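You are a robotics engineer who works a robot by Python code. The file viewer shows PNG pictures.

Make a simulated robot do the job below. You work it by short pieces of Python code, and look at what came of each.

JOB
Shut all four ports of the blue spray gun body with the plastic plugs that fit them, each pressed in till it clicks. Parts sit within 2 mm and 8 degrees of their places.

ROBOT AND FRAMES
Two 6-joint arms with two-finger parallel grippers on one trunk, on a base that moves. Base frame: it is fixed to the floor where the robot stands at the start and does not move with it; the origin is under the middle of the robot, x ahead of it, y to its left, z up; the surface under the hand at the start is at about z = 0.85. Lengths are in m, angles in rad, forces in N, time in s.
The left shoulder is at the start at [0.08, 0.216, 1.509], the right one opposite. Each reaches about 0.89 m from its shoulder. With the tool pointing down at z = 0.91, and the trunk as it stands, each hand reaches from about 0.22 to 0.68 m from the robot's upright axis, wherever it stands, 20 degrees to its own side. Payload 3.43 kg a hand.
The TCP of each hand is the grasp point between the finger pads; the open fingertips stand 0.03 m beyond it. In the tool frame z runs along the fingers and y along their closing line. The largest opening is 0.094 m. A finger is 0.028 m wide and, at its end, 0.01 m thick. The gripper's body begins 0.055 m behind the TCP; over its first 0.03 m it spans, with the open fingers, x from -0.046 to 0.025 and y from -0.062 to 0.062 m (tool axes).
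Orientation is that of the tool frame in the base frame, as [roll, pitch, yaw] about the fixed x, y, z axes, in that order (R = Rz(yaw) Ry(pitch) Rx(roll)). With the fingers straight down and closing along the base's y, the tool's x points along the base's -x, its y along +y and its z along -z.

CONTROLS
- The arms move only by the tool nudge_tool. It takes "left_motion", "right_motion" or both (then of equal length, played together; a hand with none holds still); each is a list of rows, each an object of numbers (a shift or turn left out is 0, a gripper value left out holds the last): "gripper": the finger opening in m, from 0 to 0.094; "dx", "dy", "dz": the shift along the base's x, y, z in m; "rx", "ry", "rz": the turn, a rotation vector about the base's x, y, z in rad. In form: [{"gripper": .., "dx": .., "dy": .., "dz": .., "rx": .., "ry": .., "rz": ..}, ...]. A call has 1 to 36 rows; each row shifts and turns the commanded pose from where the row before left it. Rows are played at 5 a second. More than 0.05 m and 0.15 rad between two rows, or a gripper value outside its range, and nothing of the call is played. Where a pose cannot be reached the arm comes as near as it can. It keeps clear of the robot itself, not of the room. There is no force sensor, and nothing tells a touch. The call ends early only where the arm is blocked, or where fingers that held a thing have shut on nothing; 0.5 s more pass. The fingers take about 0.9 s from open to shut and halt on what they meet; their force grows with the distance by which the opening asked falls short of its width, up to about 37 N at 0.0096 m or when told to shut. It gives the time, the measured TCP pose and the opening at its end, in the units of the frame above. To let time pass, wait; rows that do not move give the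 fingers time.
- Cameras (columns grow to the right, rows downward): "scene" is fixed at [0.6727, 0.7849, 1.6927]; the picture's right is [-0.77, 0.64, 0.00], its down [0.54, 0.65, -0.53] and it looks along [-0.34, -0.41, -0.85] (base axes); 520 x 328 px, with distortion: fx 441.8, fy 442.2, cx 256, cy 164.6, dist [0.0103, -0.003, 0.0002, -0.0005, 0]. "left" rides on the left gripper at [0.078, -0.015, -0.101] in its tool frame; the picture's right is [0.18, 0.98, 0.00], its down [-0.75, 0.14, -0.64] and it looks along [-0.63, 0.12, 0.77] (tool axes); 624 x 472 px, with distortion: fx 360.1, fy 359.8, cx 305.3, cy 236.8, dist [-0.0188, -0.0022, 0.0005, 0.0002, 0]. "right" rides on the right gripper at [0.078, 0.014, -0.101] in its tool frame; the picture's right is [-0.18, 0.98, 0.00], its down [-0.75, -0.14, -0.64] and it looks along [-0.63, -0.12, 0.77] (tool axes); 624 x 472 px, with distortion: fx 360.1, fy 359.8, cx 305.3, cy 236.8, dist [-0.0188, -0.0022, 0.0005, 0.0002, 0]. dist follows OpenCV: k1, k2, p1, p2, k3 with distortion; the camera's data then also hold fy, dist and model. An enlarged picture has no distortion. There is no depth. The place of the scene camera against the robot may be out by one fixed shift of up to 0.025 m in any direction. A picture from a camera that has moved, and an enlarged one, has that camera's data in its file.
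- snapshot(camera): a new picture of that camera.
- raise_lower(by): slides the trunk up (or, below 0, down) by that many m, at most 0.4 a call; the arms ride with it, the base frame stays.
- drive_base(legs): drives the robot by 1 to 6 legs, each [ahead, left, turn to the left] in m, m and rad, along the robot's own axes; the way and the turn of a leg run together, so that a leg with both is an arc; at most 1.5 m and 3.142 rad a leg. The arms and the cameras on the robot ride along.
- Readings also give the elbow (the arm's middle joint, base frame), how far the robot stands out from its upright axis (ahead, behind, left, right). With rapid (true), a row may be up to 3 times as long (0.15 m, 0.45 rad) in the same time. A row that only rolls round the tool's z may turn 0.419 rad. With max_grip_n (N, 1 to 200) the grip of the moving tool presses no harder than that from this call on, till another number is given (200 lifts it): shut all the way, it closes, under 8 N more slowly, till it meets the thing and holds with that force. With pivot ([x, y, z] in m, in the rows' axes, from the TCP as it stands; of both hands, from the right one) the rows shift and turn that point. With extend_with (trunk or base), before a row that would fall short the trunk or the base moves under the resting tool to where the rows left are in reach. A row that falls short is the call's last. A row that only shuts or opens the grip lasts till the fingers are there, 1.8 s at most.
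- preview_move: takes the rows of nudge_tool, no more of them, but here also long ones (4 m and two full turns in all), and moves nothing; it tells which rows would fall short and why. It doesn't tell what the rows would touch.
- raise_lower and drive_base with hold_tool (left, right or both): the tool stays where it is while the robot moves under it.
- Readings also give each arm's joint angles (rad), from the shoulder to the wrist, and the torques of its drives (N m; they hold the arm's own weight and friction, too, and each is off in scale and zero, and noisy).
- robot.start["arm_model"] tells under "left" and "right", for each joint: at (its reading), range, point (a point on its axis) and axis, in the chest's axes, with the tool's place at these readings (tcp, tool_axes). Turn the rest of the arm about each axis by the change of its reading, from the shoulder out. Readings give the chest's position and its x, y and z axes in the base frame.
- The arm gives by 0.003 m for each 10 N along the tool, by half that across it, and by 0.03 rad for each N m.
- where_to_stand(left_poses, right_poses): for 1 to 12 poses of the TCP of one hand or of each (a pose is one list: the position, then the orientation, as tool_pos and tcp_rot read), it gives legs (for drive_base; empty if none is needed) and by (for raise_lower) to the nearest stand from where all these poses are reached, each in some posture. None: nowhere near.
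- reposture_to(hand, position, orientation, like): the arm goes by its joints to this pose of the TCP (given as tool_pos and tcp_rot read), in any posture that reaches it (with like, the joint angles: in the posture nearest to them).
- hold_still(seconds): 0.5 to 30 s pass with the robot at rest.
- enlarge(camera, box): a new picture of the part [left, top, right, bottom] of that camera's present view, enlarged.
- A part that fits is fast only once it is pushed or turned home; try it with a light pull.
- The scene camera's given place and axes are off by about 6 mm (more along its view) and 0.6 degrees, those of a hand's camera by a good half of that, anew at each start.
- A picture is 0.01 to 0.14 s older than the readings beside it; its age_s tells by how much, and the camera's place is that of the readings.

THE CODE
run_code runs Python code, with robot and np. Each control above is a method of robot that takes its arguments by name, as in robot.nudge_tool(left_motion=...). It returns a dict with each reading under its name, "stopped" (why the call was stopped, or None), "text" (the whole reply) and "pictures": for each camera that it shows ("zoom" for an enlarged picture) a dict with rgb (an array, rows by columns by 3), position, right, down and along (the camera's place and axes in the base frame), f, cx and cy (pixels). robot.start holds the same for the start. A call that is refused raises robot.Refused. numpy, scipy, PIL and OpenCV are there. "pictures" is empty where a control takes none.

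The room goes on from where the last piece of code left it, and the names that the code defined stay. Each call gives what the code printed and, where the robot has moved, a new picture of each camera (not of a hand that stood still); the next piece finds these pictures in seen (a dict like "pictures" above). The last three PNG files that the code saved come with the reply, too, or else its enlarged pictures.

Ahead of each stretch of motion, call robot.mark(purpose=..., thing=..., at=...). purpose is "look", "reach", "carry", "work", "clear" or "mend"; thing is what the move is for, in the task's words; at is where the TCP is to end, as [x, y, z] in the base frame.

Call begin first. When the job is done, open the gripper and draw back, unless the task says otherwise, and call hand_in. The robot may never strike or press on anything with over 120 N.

Request:
begin()

```text
The code runs in /workdir/runs/start0.
time: 0.0
left_tool_pos: [0.3569, 0.4925, 0.9991]
left_tcp_rot: [-3.141, 0.001, 3.139]
left_gripper_width: 0.0942
left_joint angles: [0.787, 0.108, 0.0, 1.745, 0.0, -1.852, -0.787]
left_joint torques: [0.31, 9.99, -0.11, 6.83, -0.02, -0.03, 0.01]
left_elbow: [0.1329, 0.2682, 1.1508]
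right_tool_pos: [0.5044, 0.0432, 1.0849]
right_tcp_rot: [-3.141, -0.001, -3.142]
right_gripper_width: 0.0939
right_joint angles: [-0.545, 0.447, 0.0, 1.532, 0.0, -1.979, 0.545]
right_joint torques: [-0.4, 15.55, 1.55, 7.58, -0.18, -0.11, -0.14]
right_elbow: [0.2411, -0.118, 1.1993]
trunk travel left (down, up): [-0.84, 0.0]
robot x, y, heading: [-0.0, -0.0011, 0.005]
stands out: [0.558, 0.332, 0.555, 0.311]
chest position: [0.0016, 0.0003, 1.5081]
chest axes: [[1.0, 0.0, -0.0002], [0.0, 1.0, -0.0001], [0.0002, 0.0001, 1.0]]
at 0 s; pictures: scene, right, left
```

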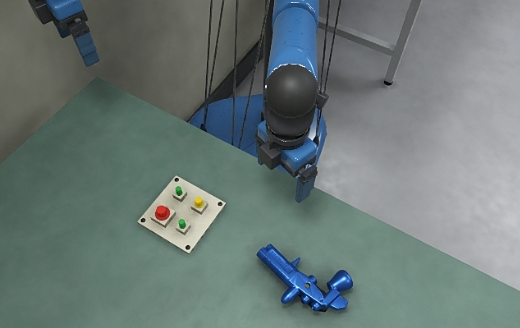

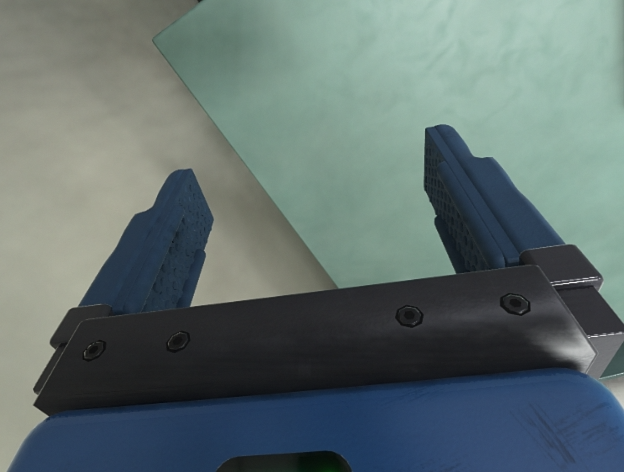

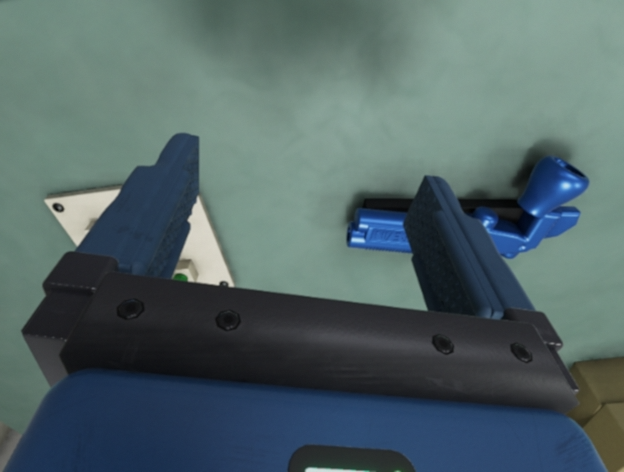

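```python
import pprint
s=robot.start
print(s.keys())
pprint.pprint({k:v for k,v in s.items() if k not in('pictures','text')})
for k,p in s['pictures'].items():
    print(k,{a:b for a,b in p.items() if a!='rgb'})
z=robot.enlarge(camera='scene',box=[245,230,365,328])
z2=robot.enlarge(camera='left',box=[330,130,610,300])
z3=robot.enlarge(camera='left',box=[500,330,624,472])
```

```text
dict_keys(['stopped', 'text', 'time', 'left_tool_pos', 'left_tcp_rot', 'left_gripper_width', 'left_joint angles', 'left_joint torques', 'left_elbow', 'right_tool_pos', 'right_tcp_rot', 'right_gripper_width', 'right_joint angles', 'right_joint torques', 'right_elbow', 'trunk travel left (down, up)', 'robot x, y, heading', 'stands out', 'chest position', 'chest axes', 'pictures', 'arm_model'])
{'arm_model': {'left': {'at': [0.78662,
                               0.10751,
                               0.0,
                               1.74533,
                               -0.00052,
                               -1.85232,
                               -0.78767],
                        'axis': [[-0.0002, -0.0001, 1.0],
                                 [0.708, -0.7063, 0.0001],
                                 [0.0, 0.0, 0.0],
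                                 [0.708, -0.7063, 0.0001],
                                 [-0.6783, -0.6799, -0.2786],
                                 [0.708, -0.7062, -0.0004],
                                 [-0.0004, -0.0009, 1.0]],
                        'point': [[0.0797, 0.2155, 0.1021],
                                  [0.0797, 0.2155, 0.0002],
                                  [0.088, 0.2237, -0.1078],
                                  [0.1332, 0.2691, -0.3561],
                                  [0.2094, 0.3455, -0.3633],
                                  [0.3559, 0.4923, -0.3032],
                                  [0.3559, 0.4924, -0.3732]],
                        'range': [[-1.8675, 1.8675],
                                  [-1.15192, 2.16421],
                                  [0.0, 0.0],
                                  [0.03491, 2.56563],
                                  [-2.86234, 2.86234],
                                  [-2.00713, 2.00713],
                                  [-3.00197, 3.00197]],
                        'slides': [False,
                                   False,
                                   False,
                                   False,
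                                   False,
                                   False,
                                   False],
                        'tcp': [0.356, 0.4925, -0.5082],
                        'tool_axes': [[-1.0, 0.0009, -0.0004],
                                      [0.0009, 1.0, 0.0009],
                                      [0.0004, 0.0009, -1.0]]},
               'right': {'at': [-0.54524,
                                0.44733,
                                0.0,
                                1.53188,
                                -0.00017,
                                -1.9792,
                                0.54524],
                         'axis': [[0.0002, 0.0001, -1.0],
                                  [0.5186, -0.855, 0.0],
                                  [0.0, 0.0, 0.0],
                                  [0.5186, -0.855, 0.0],
                                  [0.7846, 0.4759, 0.3973],
                                  [0.5186, -0.855, 0.0001],
                                  [0.0002, 0.0, -1.0]],
                         'point': [[0.0797, -0.2158, 0.1021],
                                   [0.0797, -0.2158, 0.0002],
                                   [0.1199, -0.1914, -0.0978],
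                                   [0.2423, -0.1171, -0.3105],
                                   [0.3346, -0.0612, -0.3041],
                                   [0.5041, 0.0416, -0.2183],
                                   [0.5041, 0.0416, -0.2883]],
                         'range': [[-1.8675, 1.8675],
                                   [-1.15192, 2.16421],
                                   [0.0, 0.0],
                                   [0.03491, 2.56563],
                                   [-2.86234, 2.86234],
                                   [-2.00713, 2.00713],
                                   [-3.00197, 3.00197]],
                         'slides': [False,
                                    False,
                                    False,
                                    False,
                                    False,
                                    False,
                                    False],
                         'tcp': [0.5041, 0.0416, -0.4233],
                         'tool_axes': [[-1.0, 0.0, -0.0002],
                                       [0.0, 1.0, 0.0],
                                       [0.0002, 0.0, -1.0]]}},
 'chest axes': [[1.0, 0.0, -0.0002],
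                [0.0, 1.0, -0.0001],
                [0.0002, 0.0001, 1.0]],
 'chest position': [0.0016, 0.0003, 1.5081],
 'left_elbow': [0.1329, 0.2682, 1.1508],
 'left_gripper_width': 0.0942,
 'left_joint angles': [0.787, 0.108, 0.0, 1.745, 0.0, -1.852, -0.787],
 'left_joint torques': [0.31, 9.99, -0.11, 6.83, -0.02, -0.03, 0.01],
 'left_tcp_rot': [-3.141, 0.001, 3.139],
 'left_tool_pos': [0.3569, 0.4925, 0.9991],
 'right_elbow': [0.2411, -0.118, 1.1993],
 'right_gripper_width': 0.0939,
 'right_joint angles': [-0.545, 0.447, 0.0, 1.532, 0.0, -1.979, 0.545],
 'right_joint torques': [-0.4, 15.55, 1.55, 7.58, -0.18, -0.11, -0.14],
 'right_tcp_rot': [-3.141, -0.001, -3.142],
 'right_tool_pos': [0.5044, 0.0432, 1.0849],
 'robot x, y, heading': [-0.0, -0.0011, 0.005],
 'stands out': [0.558, 0.332, 0.555, 0.311],
 'stopped': None,
 'time': 0.0,
 'trunk travel left (down, up)': [-0.84, 0.0]}
scene {'position': array([0.6727, 0.7849, 1.6927]), 'right': array([-0.7678,  0.6407,  0.    ]), 'down': array([ 0.5416,  0.649 , -0.5343]), 'along': array([-0.3424, -0.4102, -0.8453]), 'f': 441.8, 'cx': 256.0, 'cy': 164.6, 'fy': 442.2, 'dist': array([ 0.0103, -0.003 ,  0.0002, -0.0005,  0.    ]), 'model': 'radial', 'age_s': 0.089}
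right {'position': array([0.4268, 0.0566, 1.1871]), 'right': array([0.1844, 0.9828, 0.0012]), 'down': array([ 0.7535, -0.1421,  0.6419]), 'along': array([ 0.6311, -0.1174, -0.7668]), 'f': 360.1, 'cx': 305.3, 'cy': 236.8, 'fy': 359.8, 'dist': array([-0.0188, -0.0022,  0.0005,  0.0002,  0.    ]), 'model': 'radial', 'age_s': 0.083}
left {'position': array([0.2786, 0.478 , 1.1021]), 'right': array([-1.838e-01,  9.830e-01,  9.000e-04]), 'down': array([0.7527, 0.1402, 0.6433]), 'along': array([ 0.6322,  0.1189, -0.7656]), 'f': 360.1, 'cx': 305.3, 'cy': 236.8, 'fy': 359.8, 'dist': array([-0.0188, -0.0022,  0.0005,  0.0002,  0.    ]), 'model': 'radial', 'age_s': 0.096}
at 0 s; pictures: 002_zoom.png, 003_zoom.png, 004_zoom.png
```

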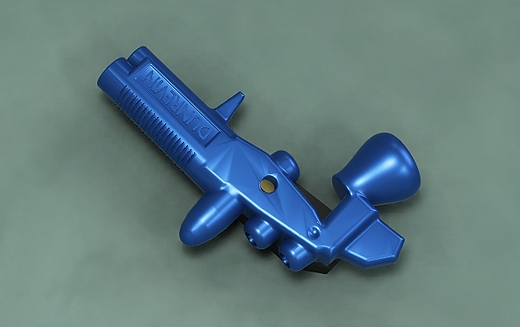

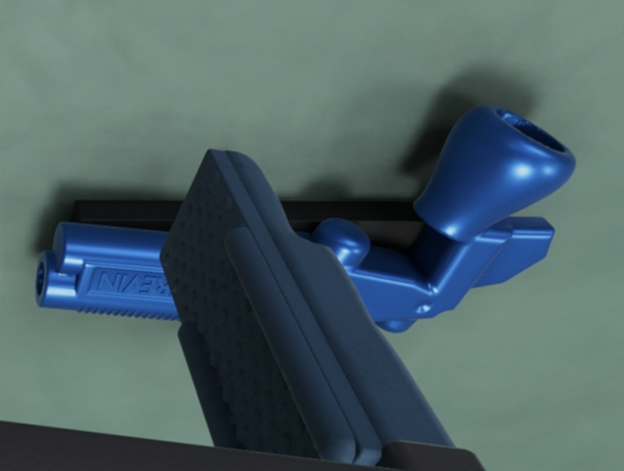

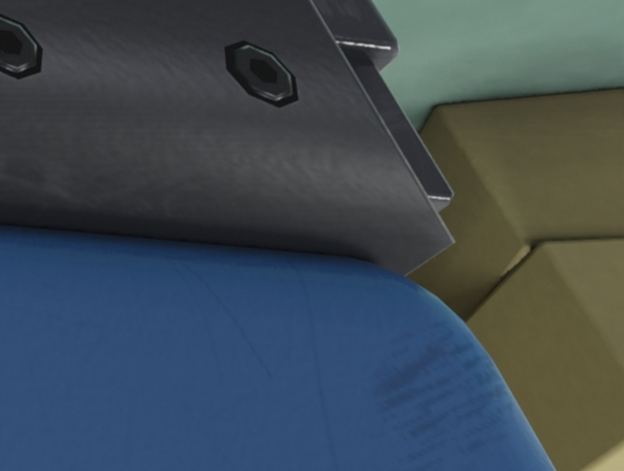

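```python
import cv2
from PIL import Image
from scipy.spatial.transform import Rotation as Rot
np.set_printoptions(precision=4,suppress=True,linewidth=150)
def ray(p,u,v):
    f=p['f'];fy=p.get('fy',f)
    if 'dist' in p and p['dist'] is not None:
        K=np.array([[f,0,p['cx']],[0,fy,p['cy']],[0,0,1.]])
        x,y=cv2.undistortPoints(np.array([[[u,v]]],float),K,np.array(p['dist'],float))[0,0]
    else:
        x=(u-p['cx'])/f;y=(v-p['cy'])/fy
    d=np.array(p['along'])+x*np.array(p['right'])+y*np.array(p['down'])
    return np.array(p['position'],float),d/np.linalg.norm(d)
def onz(p,u,v,z):
    o,d=ray(p,u,v);return o+d*(z-o[2])/d[2]
def proj(p,P):
    P=np.atleast_2d(P)-np.array(p['position'])
    c=np.stack([P@np.array(p['right']),P@np.array(p['down']),P@np.array(p['along'])],1)
    f=p['f'];fy=p.get('fy',f)
    K=np.array([[f,0,p['cx']],[0,fy,p['cy']],[0,0,1.]])
    d=np.array(p['dist'],float) if p.get('dist') is not None else np.zeros(5)
    return cv2.projectPoints(c,np.zeros(3),np.zeros(3),K,d)[0][:,0]
def tri(obs):
    A=np.zeros((3,3));b=np.zeros(3);rs=[]
    for p,u,v in obs:
        o,d=ray(p,u,v);M=np.eye(3)-np.outer(d,d);A+=M;b+=M@o;rs.append((o,M))
    X=np.linalg.solve(A,b)
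    return X,[float(np.linalg.norm(M@(X-o))) for o,M in rs]
def save(p,name,scale=1):
    im=Image.fromarray(np.asarray(p['rgb'] if isinstance(p,dict) else p).astype(np.uint8))
    if scale!=1: im=im.resize((int(im.width*scale),int(im.height*scale)),Image.BICUBIC)
    im.save(name)
def zoom(cam,box):
    return robot.enlarge(camera=cam,box=[int(b) for b in box])['pictures']['zoom']
def mosaic(cam,box,nx,ny):
    l,t,r,b=box;w=(r-l)//nx;h=(b-t)//ny
    rows=[]
    for j in range(ny):
        rows.append(np.hstack([zoom(cam,[l+i*w,t+j*h,l+(i+1)*w,t+(j+1)*h])['rgb'] for i in range(nx)]))
    return np.vstack(rows)
zs=z['pictures']['zoom'];print({a:b for a,b in zs.items() if a!='rgb'},zs['rgb'].shape)
zl=z2['pictures']['zoom'];print({a:b for a,b in zl.items() if a!='rgb'},zl['rgb'].shape)
save(mosaic('scene',[0,0,520,328],2,2),'a.png')
save(mosaic('left',[0,0,624,472],2,2),'b.png')
save(mosaic('right',[0,0,624,472],2,2),'c.png')
```

```text
{'position': array([0.6727, 0.7849, 1.6927]), 'right': array([-0.7678,  0.6407,  0.    ]), 'down': array([ 0.5416,  0.649 , -0.5343]), 'along': array([-0.3424, -0.4102, -0.8453]), 'f': 1480.3, 'cx': 95.8, 'cy': -218.8, 'age_s': 0.089} (327, 520, 3)
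{'position': array([0.2786, 0.478 , 1.1021]), 'right': array([-0.1838,  0.983 ,  0.0009]), 'down': array([0.7527, 0.1402, 0.6433]), 'along': array([ 0.6322,  0.1189, -0.7656]), 'f': 787.8, 'cx': -54.1, 'cy': 284.5, 'age_s': 0.096} (471, 624, 3)
at 0 s; pictures: a.png, b.png, c.png
```

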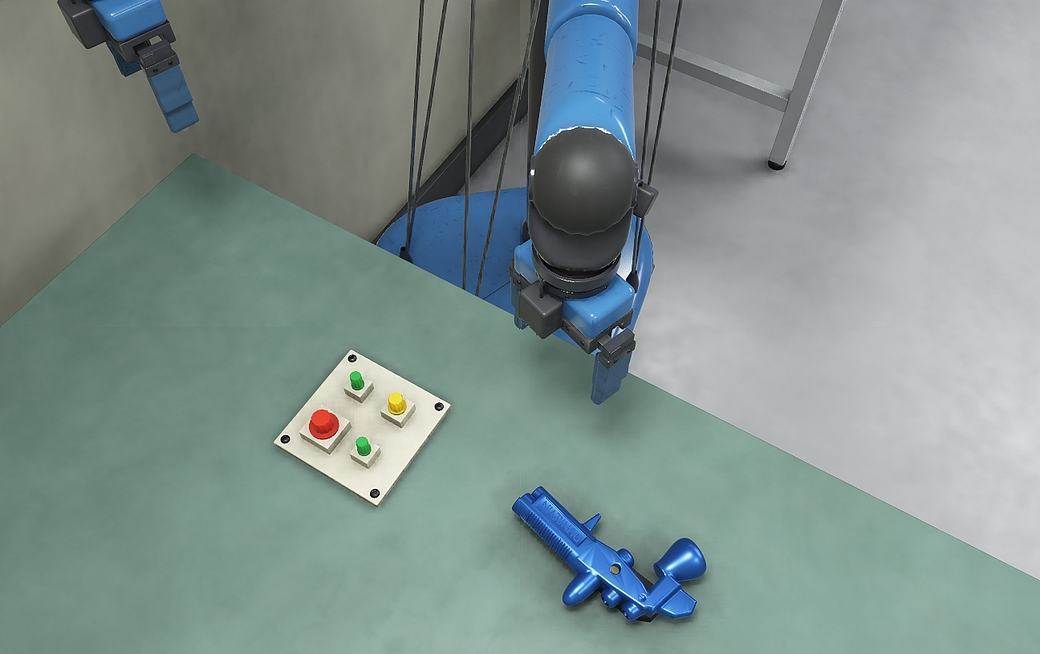

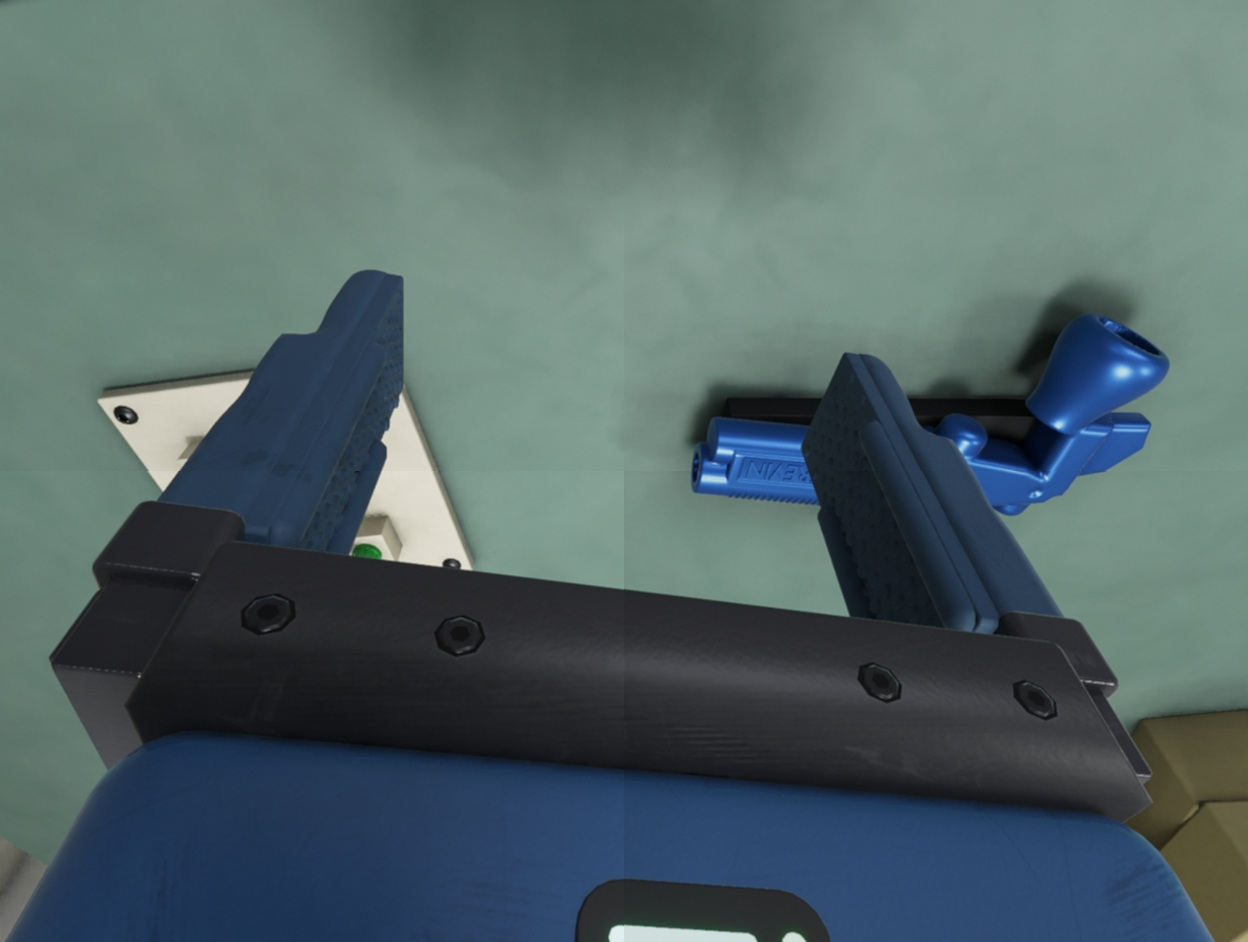

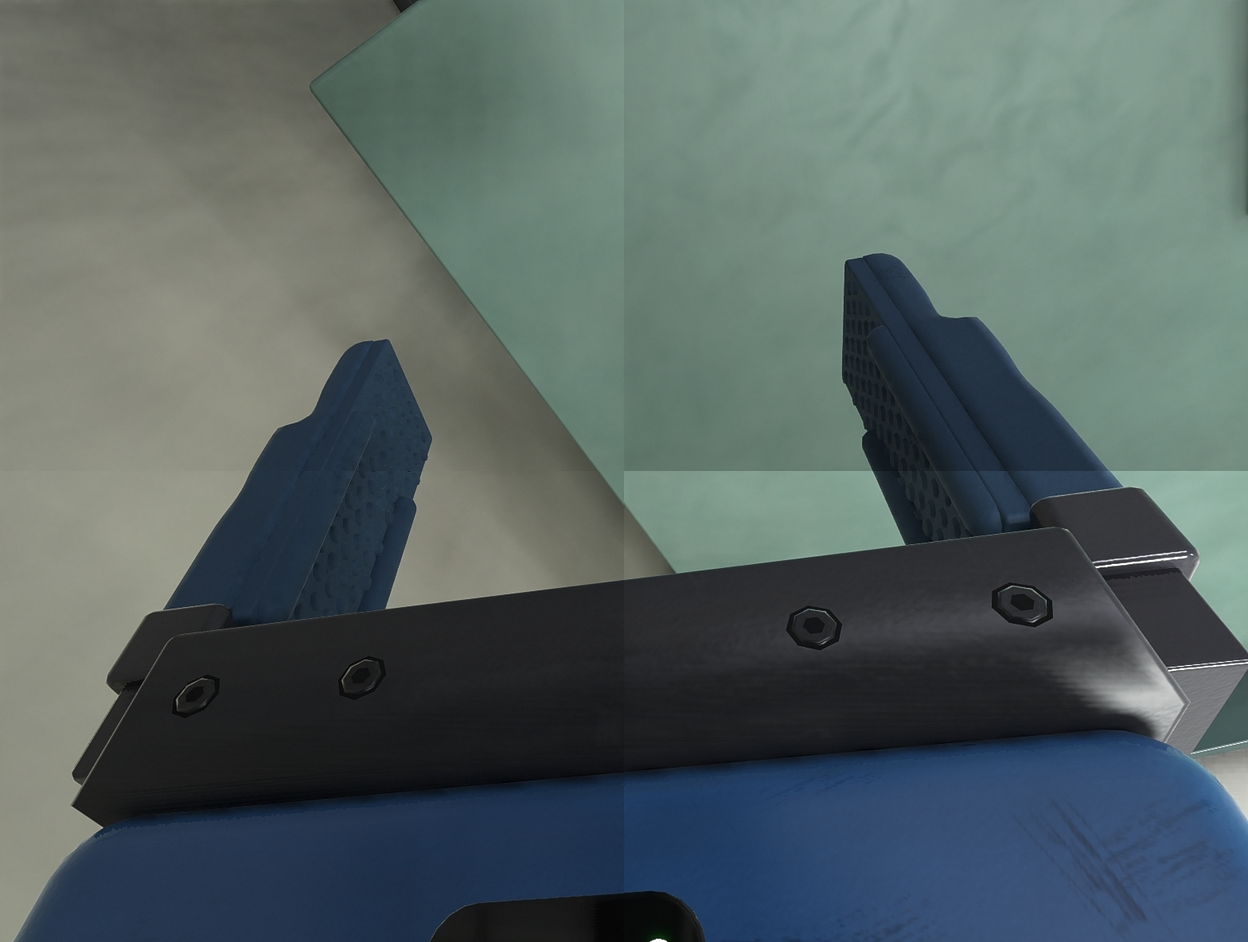

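```python
save(mosaic('scene',[135,170,235,258],1,2),'a.png',2)
save(mosaic('scene',[250,238,370,318],2,2),'b.png',1.3)
save(mosaic('left',[340,140,600,280],2,1),'c.png')
```

```text
at 0 s; pictures: a.png, b.png, c.png
```

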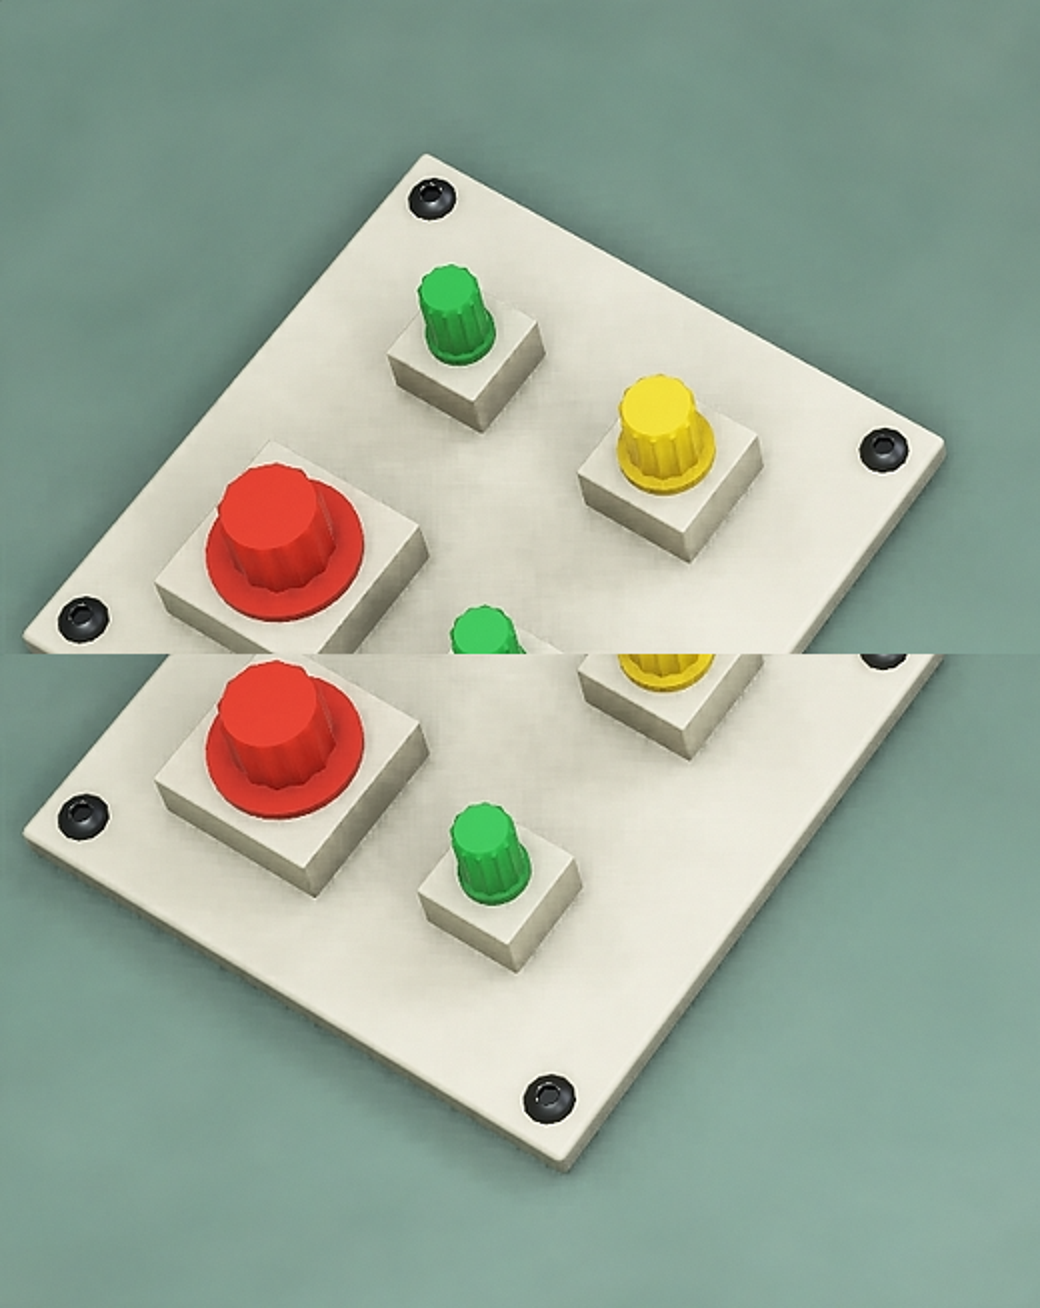

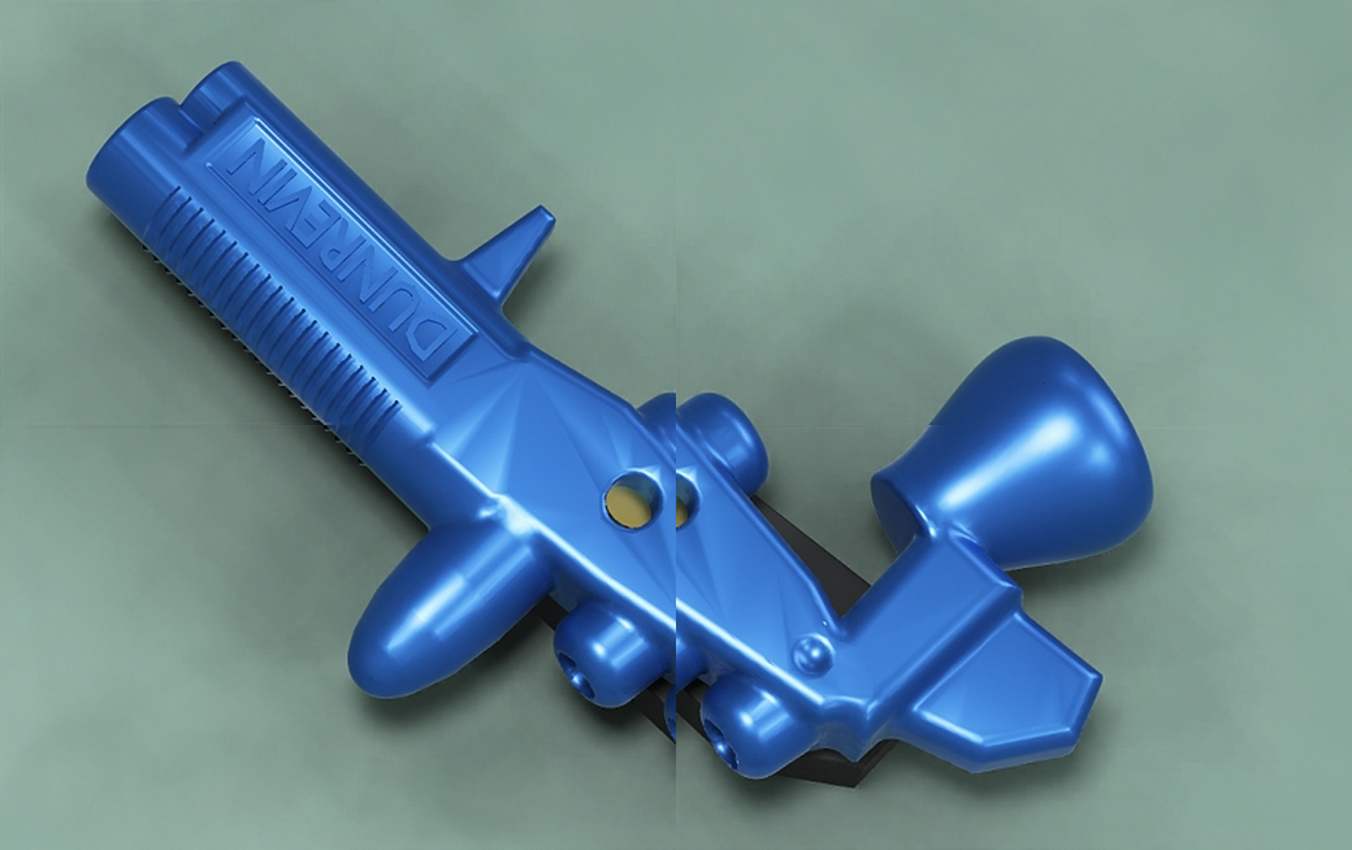

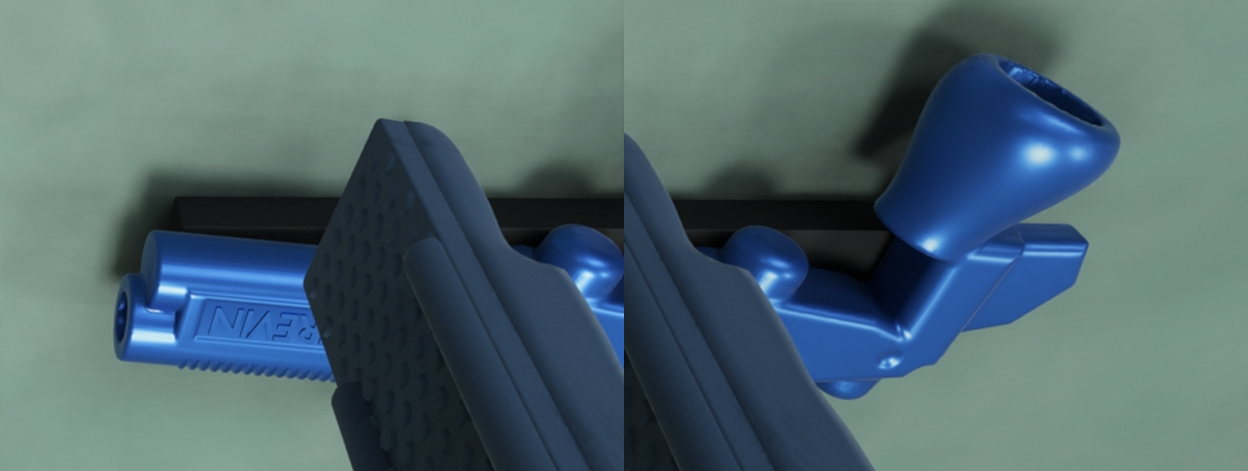

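```python
S0=s['pictures']['scene'];L0=s['pictures']['left'];R0=s['pictures']['right']
print('table corner',onz(S0,96.5,76.5,.85),onz(R0,153,41,.85))
print('front edge',onz(S0,519,290,.85),onz(S0,350,206,.85),'side',onz(S0,0,162,.85))
print('wall foot',onz(S0,200,122,0),onz(S0,262,58,0),'leg',onz(S0,388,83,0))
ZP=zoom('scene',[135,170,230,258]);save(ZP,'a.png',2)
ZG=zoom('scene',[250,238,360,318]);save(ZG,'b.png',2)
ZL=zoom('left',[340,140,600,280]);save(ZL,'c.png',2)
```

```text
table corner [ 0.4748 -0.0932  0.85  ] [ 0.4682 -0.0816  0.85  ]
front edge [0.1271 0.9147 0.85  ] [0.2444 0.5842 0.85  ] side [0.7703 0.0005 0.85  ]
wall foot [ 0.0388 -0.3961  0.    ] [-0.4691 -0.5329  0.    ] leg [-0.8494  0.0175 -0.    ]
at 0 s; pictures: a.png, b.png, c.png
```

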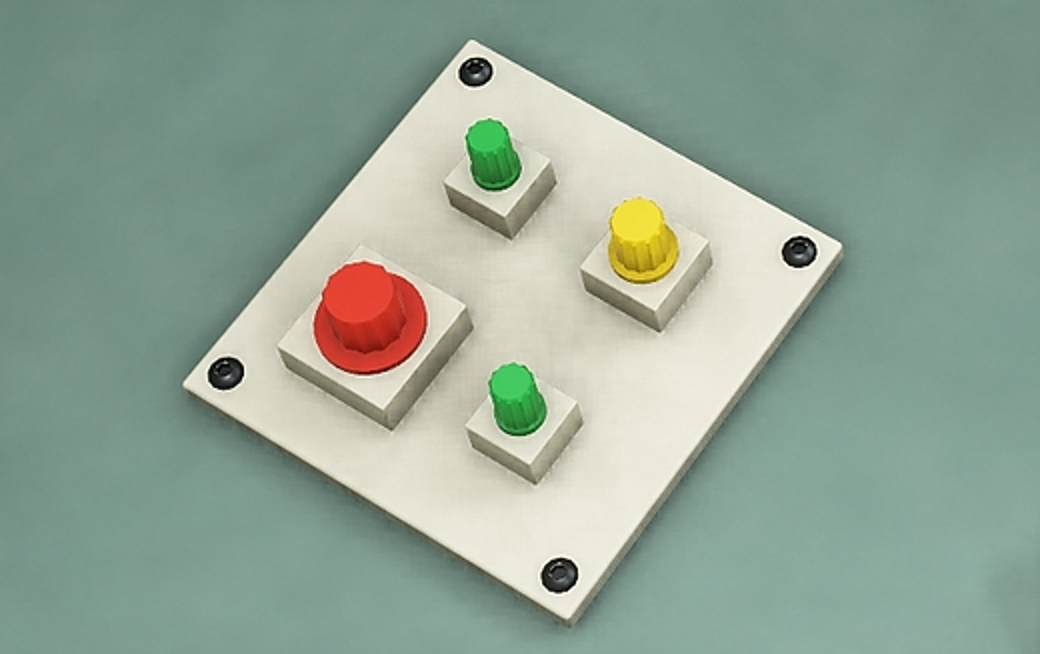

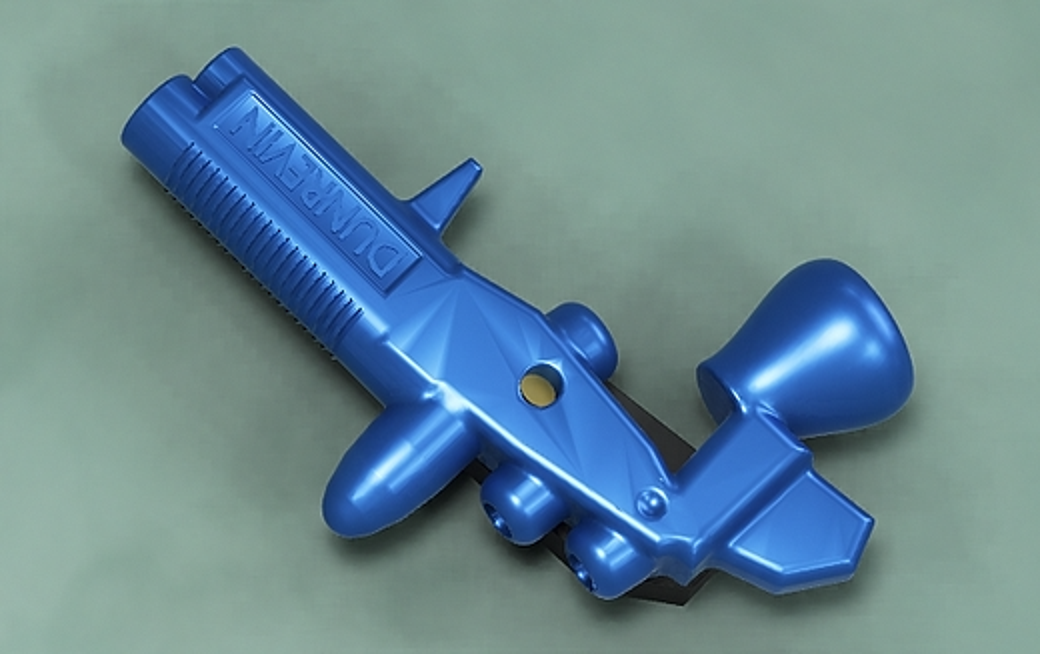

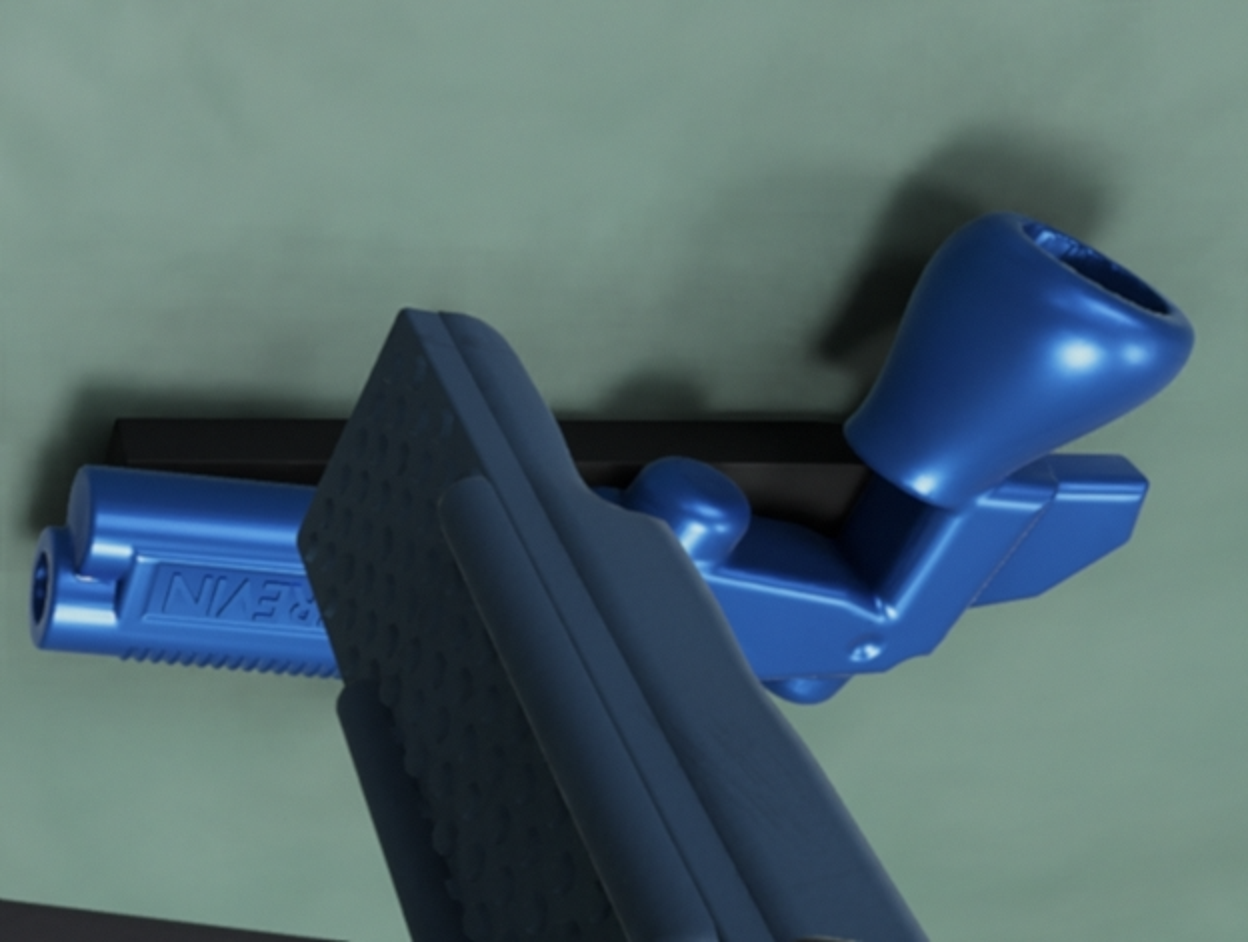

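```python
def h(u,v,k=2): return ((u+.5)/k-.5,(v+.5)/k-.5)
print('rivet',tri([(ZG,*h(651,500)),(ZL,*h(866,655))]))
print('hook corner',tri([(ZG,*h(871,516)),(ZL,*h(1146,482))]))
print('label corner',tri([(ZG,*h(215,128)),(ZL,*h(143,615))]))
print('label corner2',tri([(ZG,*h(252,89)),(ZL,*h(156,562))]))
ZL2=zoom('left',[35,170,245,300]);save(ZL2,'a.png',2)
print('screw',tri([(ZP,*h(475,68)),(L0,58.5,207)]))
print('screw',tri([(ZP,*h(799,247)),(L0,224,284.5)]))
print('plate corner',tri([(ZP,*h(471,40)),(L0,44,199)]))
for n,uv in dict(inlet=(152,108),r1=(497,520),r2=(580,572),head=(878,322),headback=(712,390),pin=(541,384),tail=(333,528),trig=(474,162),hook=(865,545)).items():
    print(n,onz(ZG,*h(*uv),.885))
for n,uv in dict(g1=(488,134),y=(637,218),r=(358,290),g2=(513,382)).items():
    print(n,onz(ZP,*h(*uv),.89))
for uv in [(471,40),(842,243),(568,619),(183,383)]: print(onz(ZP,*h(*uv),.856))
print('block',onz(ZL,*h(117,419),.85),onz(ZL,*h(845,423),.85),onz(ZG,*h(684,606),.85),onz(ZG,*h(711,571),.85))
```

```text
rivet (array([0.439 , 0.6894, 0.8831]), [0.00018961923254378582, 0.00018961923254369643])
hook corner (array([0.4016, 0.7221, 0.8743]), [0.00028684810590788796, 0.0002868481059078128])
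label corner (array([0.4555, 0.5629, 0.8814]), [0.0018430776685342482, 0.001843077668534265])
label corner2 (array([0.4429, 0.5613, 0.8826]), [0.0016245020809130704, 0.0016245020809130227])
screw (array([0.4919, 0.2986, 0.8525]), [0.004045859157928252, 0.004045859157928266])
screw (array([0.474 , 0.4491, 0.9349]), [0.008503114684716364, 0.008503114684716262])
plate corner (array([0.4868, 0.2877, 0.8504]), [0.0032928059135506273, 0.003292805913550699])
inlet [0.4655 0.5491 0.885 ]
r1 [0.4688 0.6709 0.885 ]
r2 [0.4625 0.6908 0.885 ]
head [0.372  0.6937 0.885 ]
headback [0.4119 0.6807 0.885 ]
pin [0.4405 0.6551 0.885 ]
tail [0.4977 0.649  0.885 ]
trig [0.4166 0.6071 0.885 ]
hook [0.4104 0.7266 0.885 ]
g1 [0.5085 0.3358 0.89  ]
y [0.4921 0.3839 0.89  ]
r [0.563  0.3533 0.89  ]
g2 [0.5464 0.4028 0.89  ]
[0.4873 0.2872 0.856 ]
[0.4443 0.4109 0.856 ]
[0.5693 0.4531 0.856 ]
[0.6116 0.3281 0.856 ]
block [0.4361 0.5584 0.85  ] [0.4132 0.6864 0.85  ] [0.4405 0.7073 0.85  ] [0.4303 0.7057 0.85  ]
at 0 s; pictures: a.png
```

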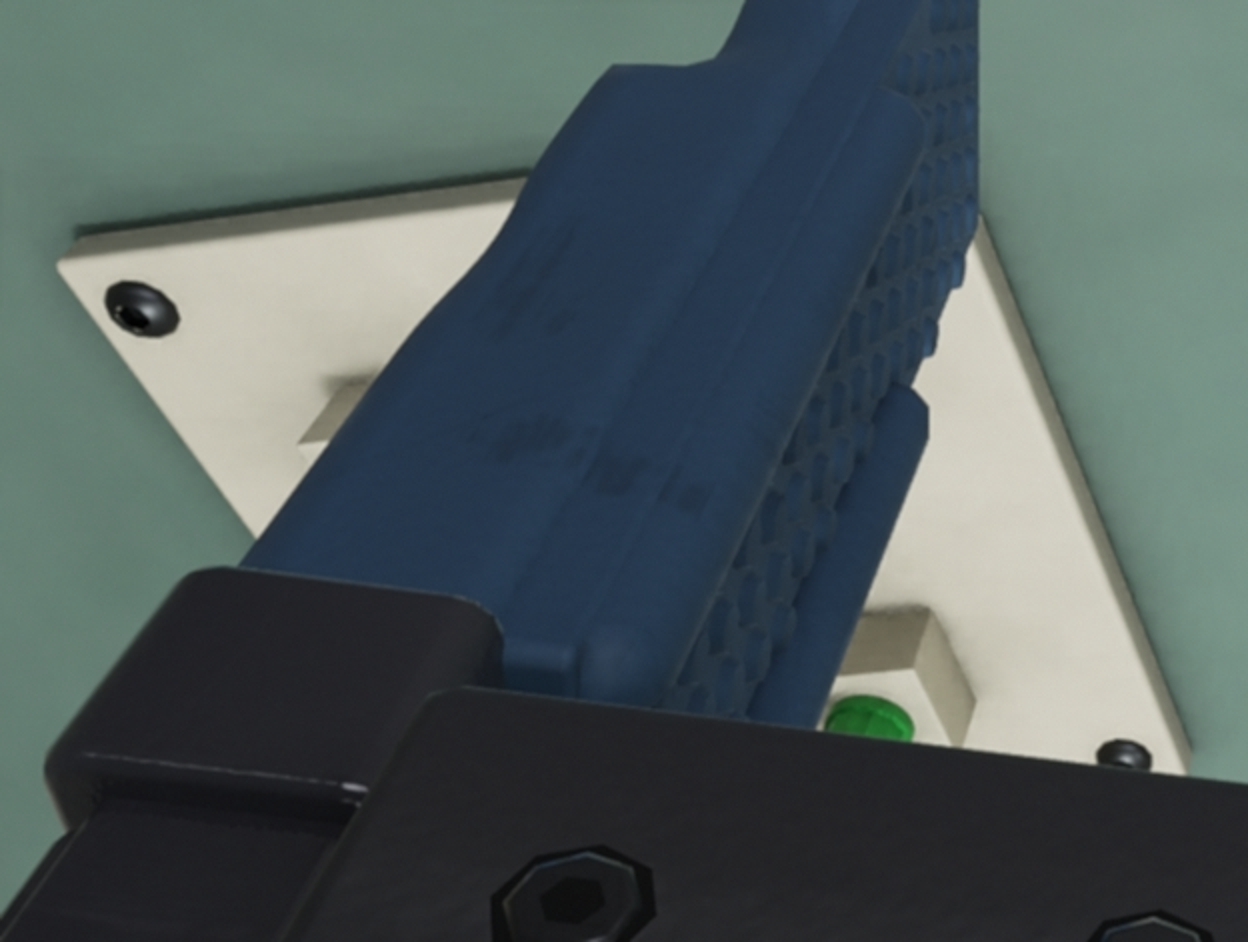

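```python
def rect(p,O,ex,ey,xr,yr,res=0.0002,grid=0.01):
    xs=np.arange(xr[0],xr[1],res);ys=np.arange(yr[1],yr[0],-res)
    X,Y=np.meshgrid(xs,ys)
    P=np.array(O)+X[...,None]*np.array(ex)+Y[...,None]*np.array(ey)-np.array(p['position'])
    c=np.stack([P@np.array(p['right']),P@np.array(p['down']),P@np.array(p['along'])],-1)
    x=c[...,0]/c[...,2];y=c[...,1]/c[...,2]
    if p.get('dist') is not None:
        k=p['dist'];r2=x*x+y*y;g=1+k[0]*r2+k[1]*r2*r2
        x,y=x*g+2*k[2]*x*y+k[3]*(r2+2*x*x),y*g+k[2]*(r2+2*y*y)+2*k[3]*x*y
    im=cv2.remap(np.ascontiguousarray(p['rgb']).astype(np.uint8),(x*p['f']+p['cx']).astype(np.float32),(y*p.get('fy',p['f'])+p['cy']).astype(np.float32),cv2.INTER_CUBIC)
    if grid:
        ov=im.copy()
        for gx in np.arange(np.ceil(xr[0]/grid),xr[1]/grid):
            u=int(round((gx*grid-xr[0])/res));cv2.line(ov,(u,0),(u,im.shape[0]),(255,255,255),1);cv2.putText(im,'%g'%round(gx*grid*1000,1),(u+2,12),0,.4,(255,255,0),1);cv2.putText(ov,'%g'%round(gx*grid*1000,1),(u+2,12),0,.4,(255,255,0),1)
        for gy in np.arange(np.ceil(yr[0]/grid),yr[1]/grid):
            v=int(round((yr[1]-gy*grid)/res));cv2.line(ov,(0,v),(im.shape[1],v),(255,255,255),1);cv2.putText(im,'%g'%round(gy*grid*1000,1),(2,v-2),0,.4,(255,255,0),1);cv2.putText(ov,'%g'%round(gy*grid*1000,1),(2,v-2),0,.4,(255,255,0),1)
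        im=cv2.addWeighted(im,.75,ov,.25,0)
    return im
a=np.radians(10.1);ex=np.array([-np.sin(a),np.cos(a),0]);ey=np.array([-np.cos(a),-np.sin(a),0])
O=np.array([0.44,0.64,0.873])
save(rect(ZG,O,ex,ey,(-.11,.11),(-.07,.08)),'a.png')
save(rect(ZL,O,ex,ey,(-.11,.11),(-.07,.08)),'b.png')
Zh=zoom('scene',[290,270,350,315]);save(Zh,'c.png',2)
```

```text
at 0 s; pictures: a.png, b.png, c.png
```

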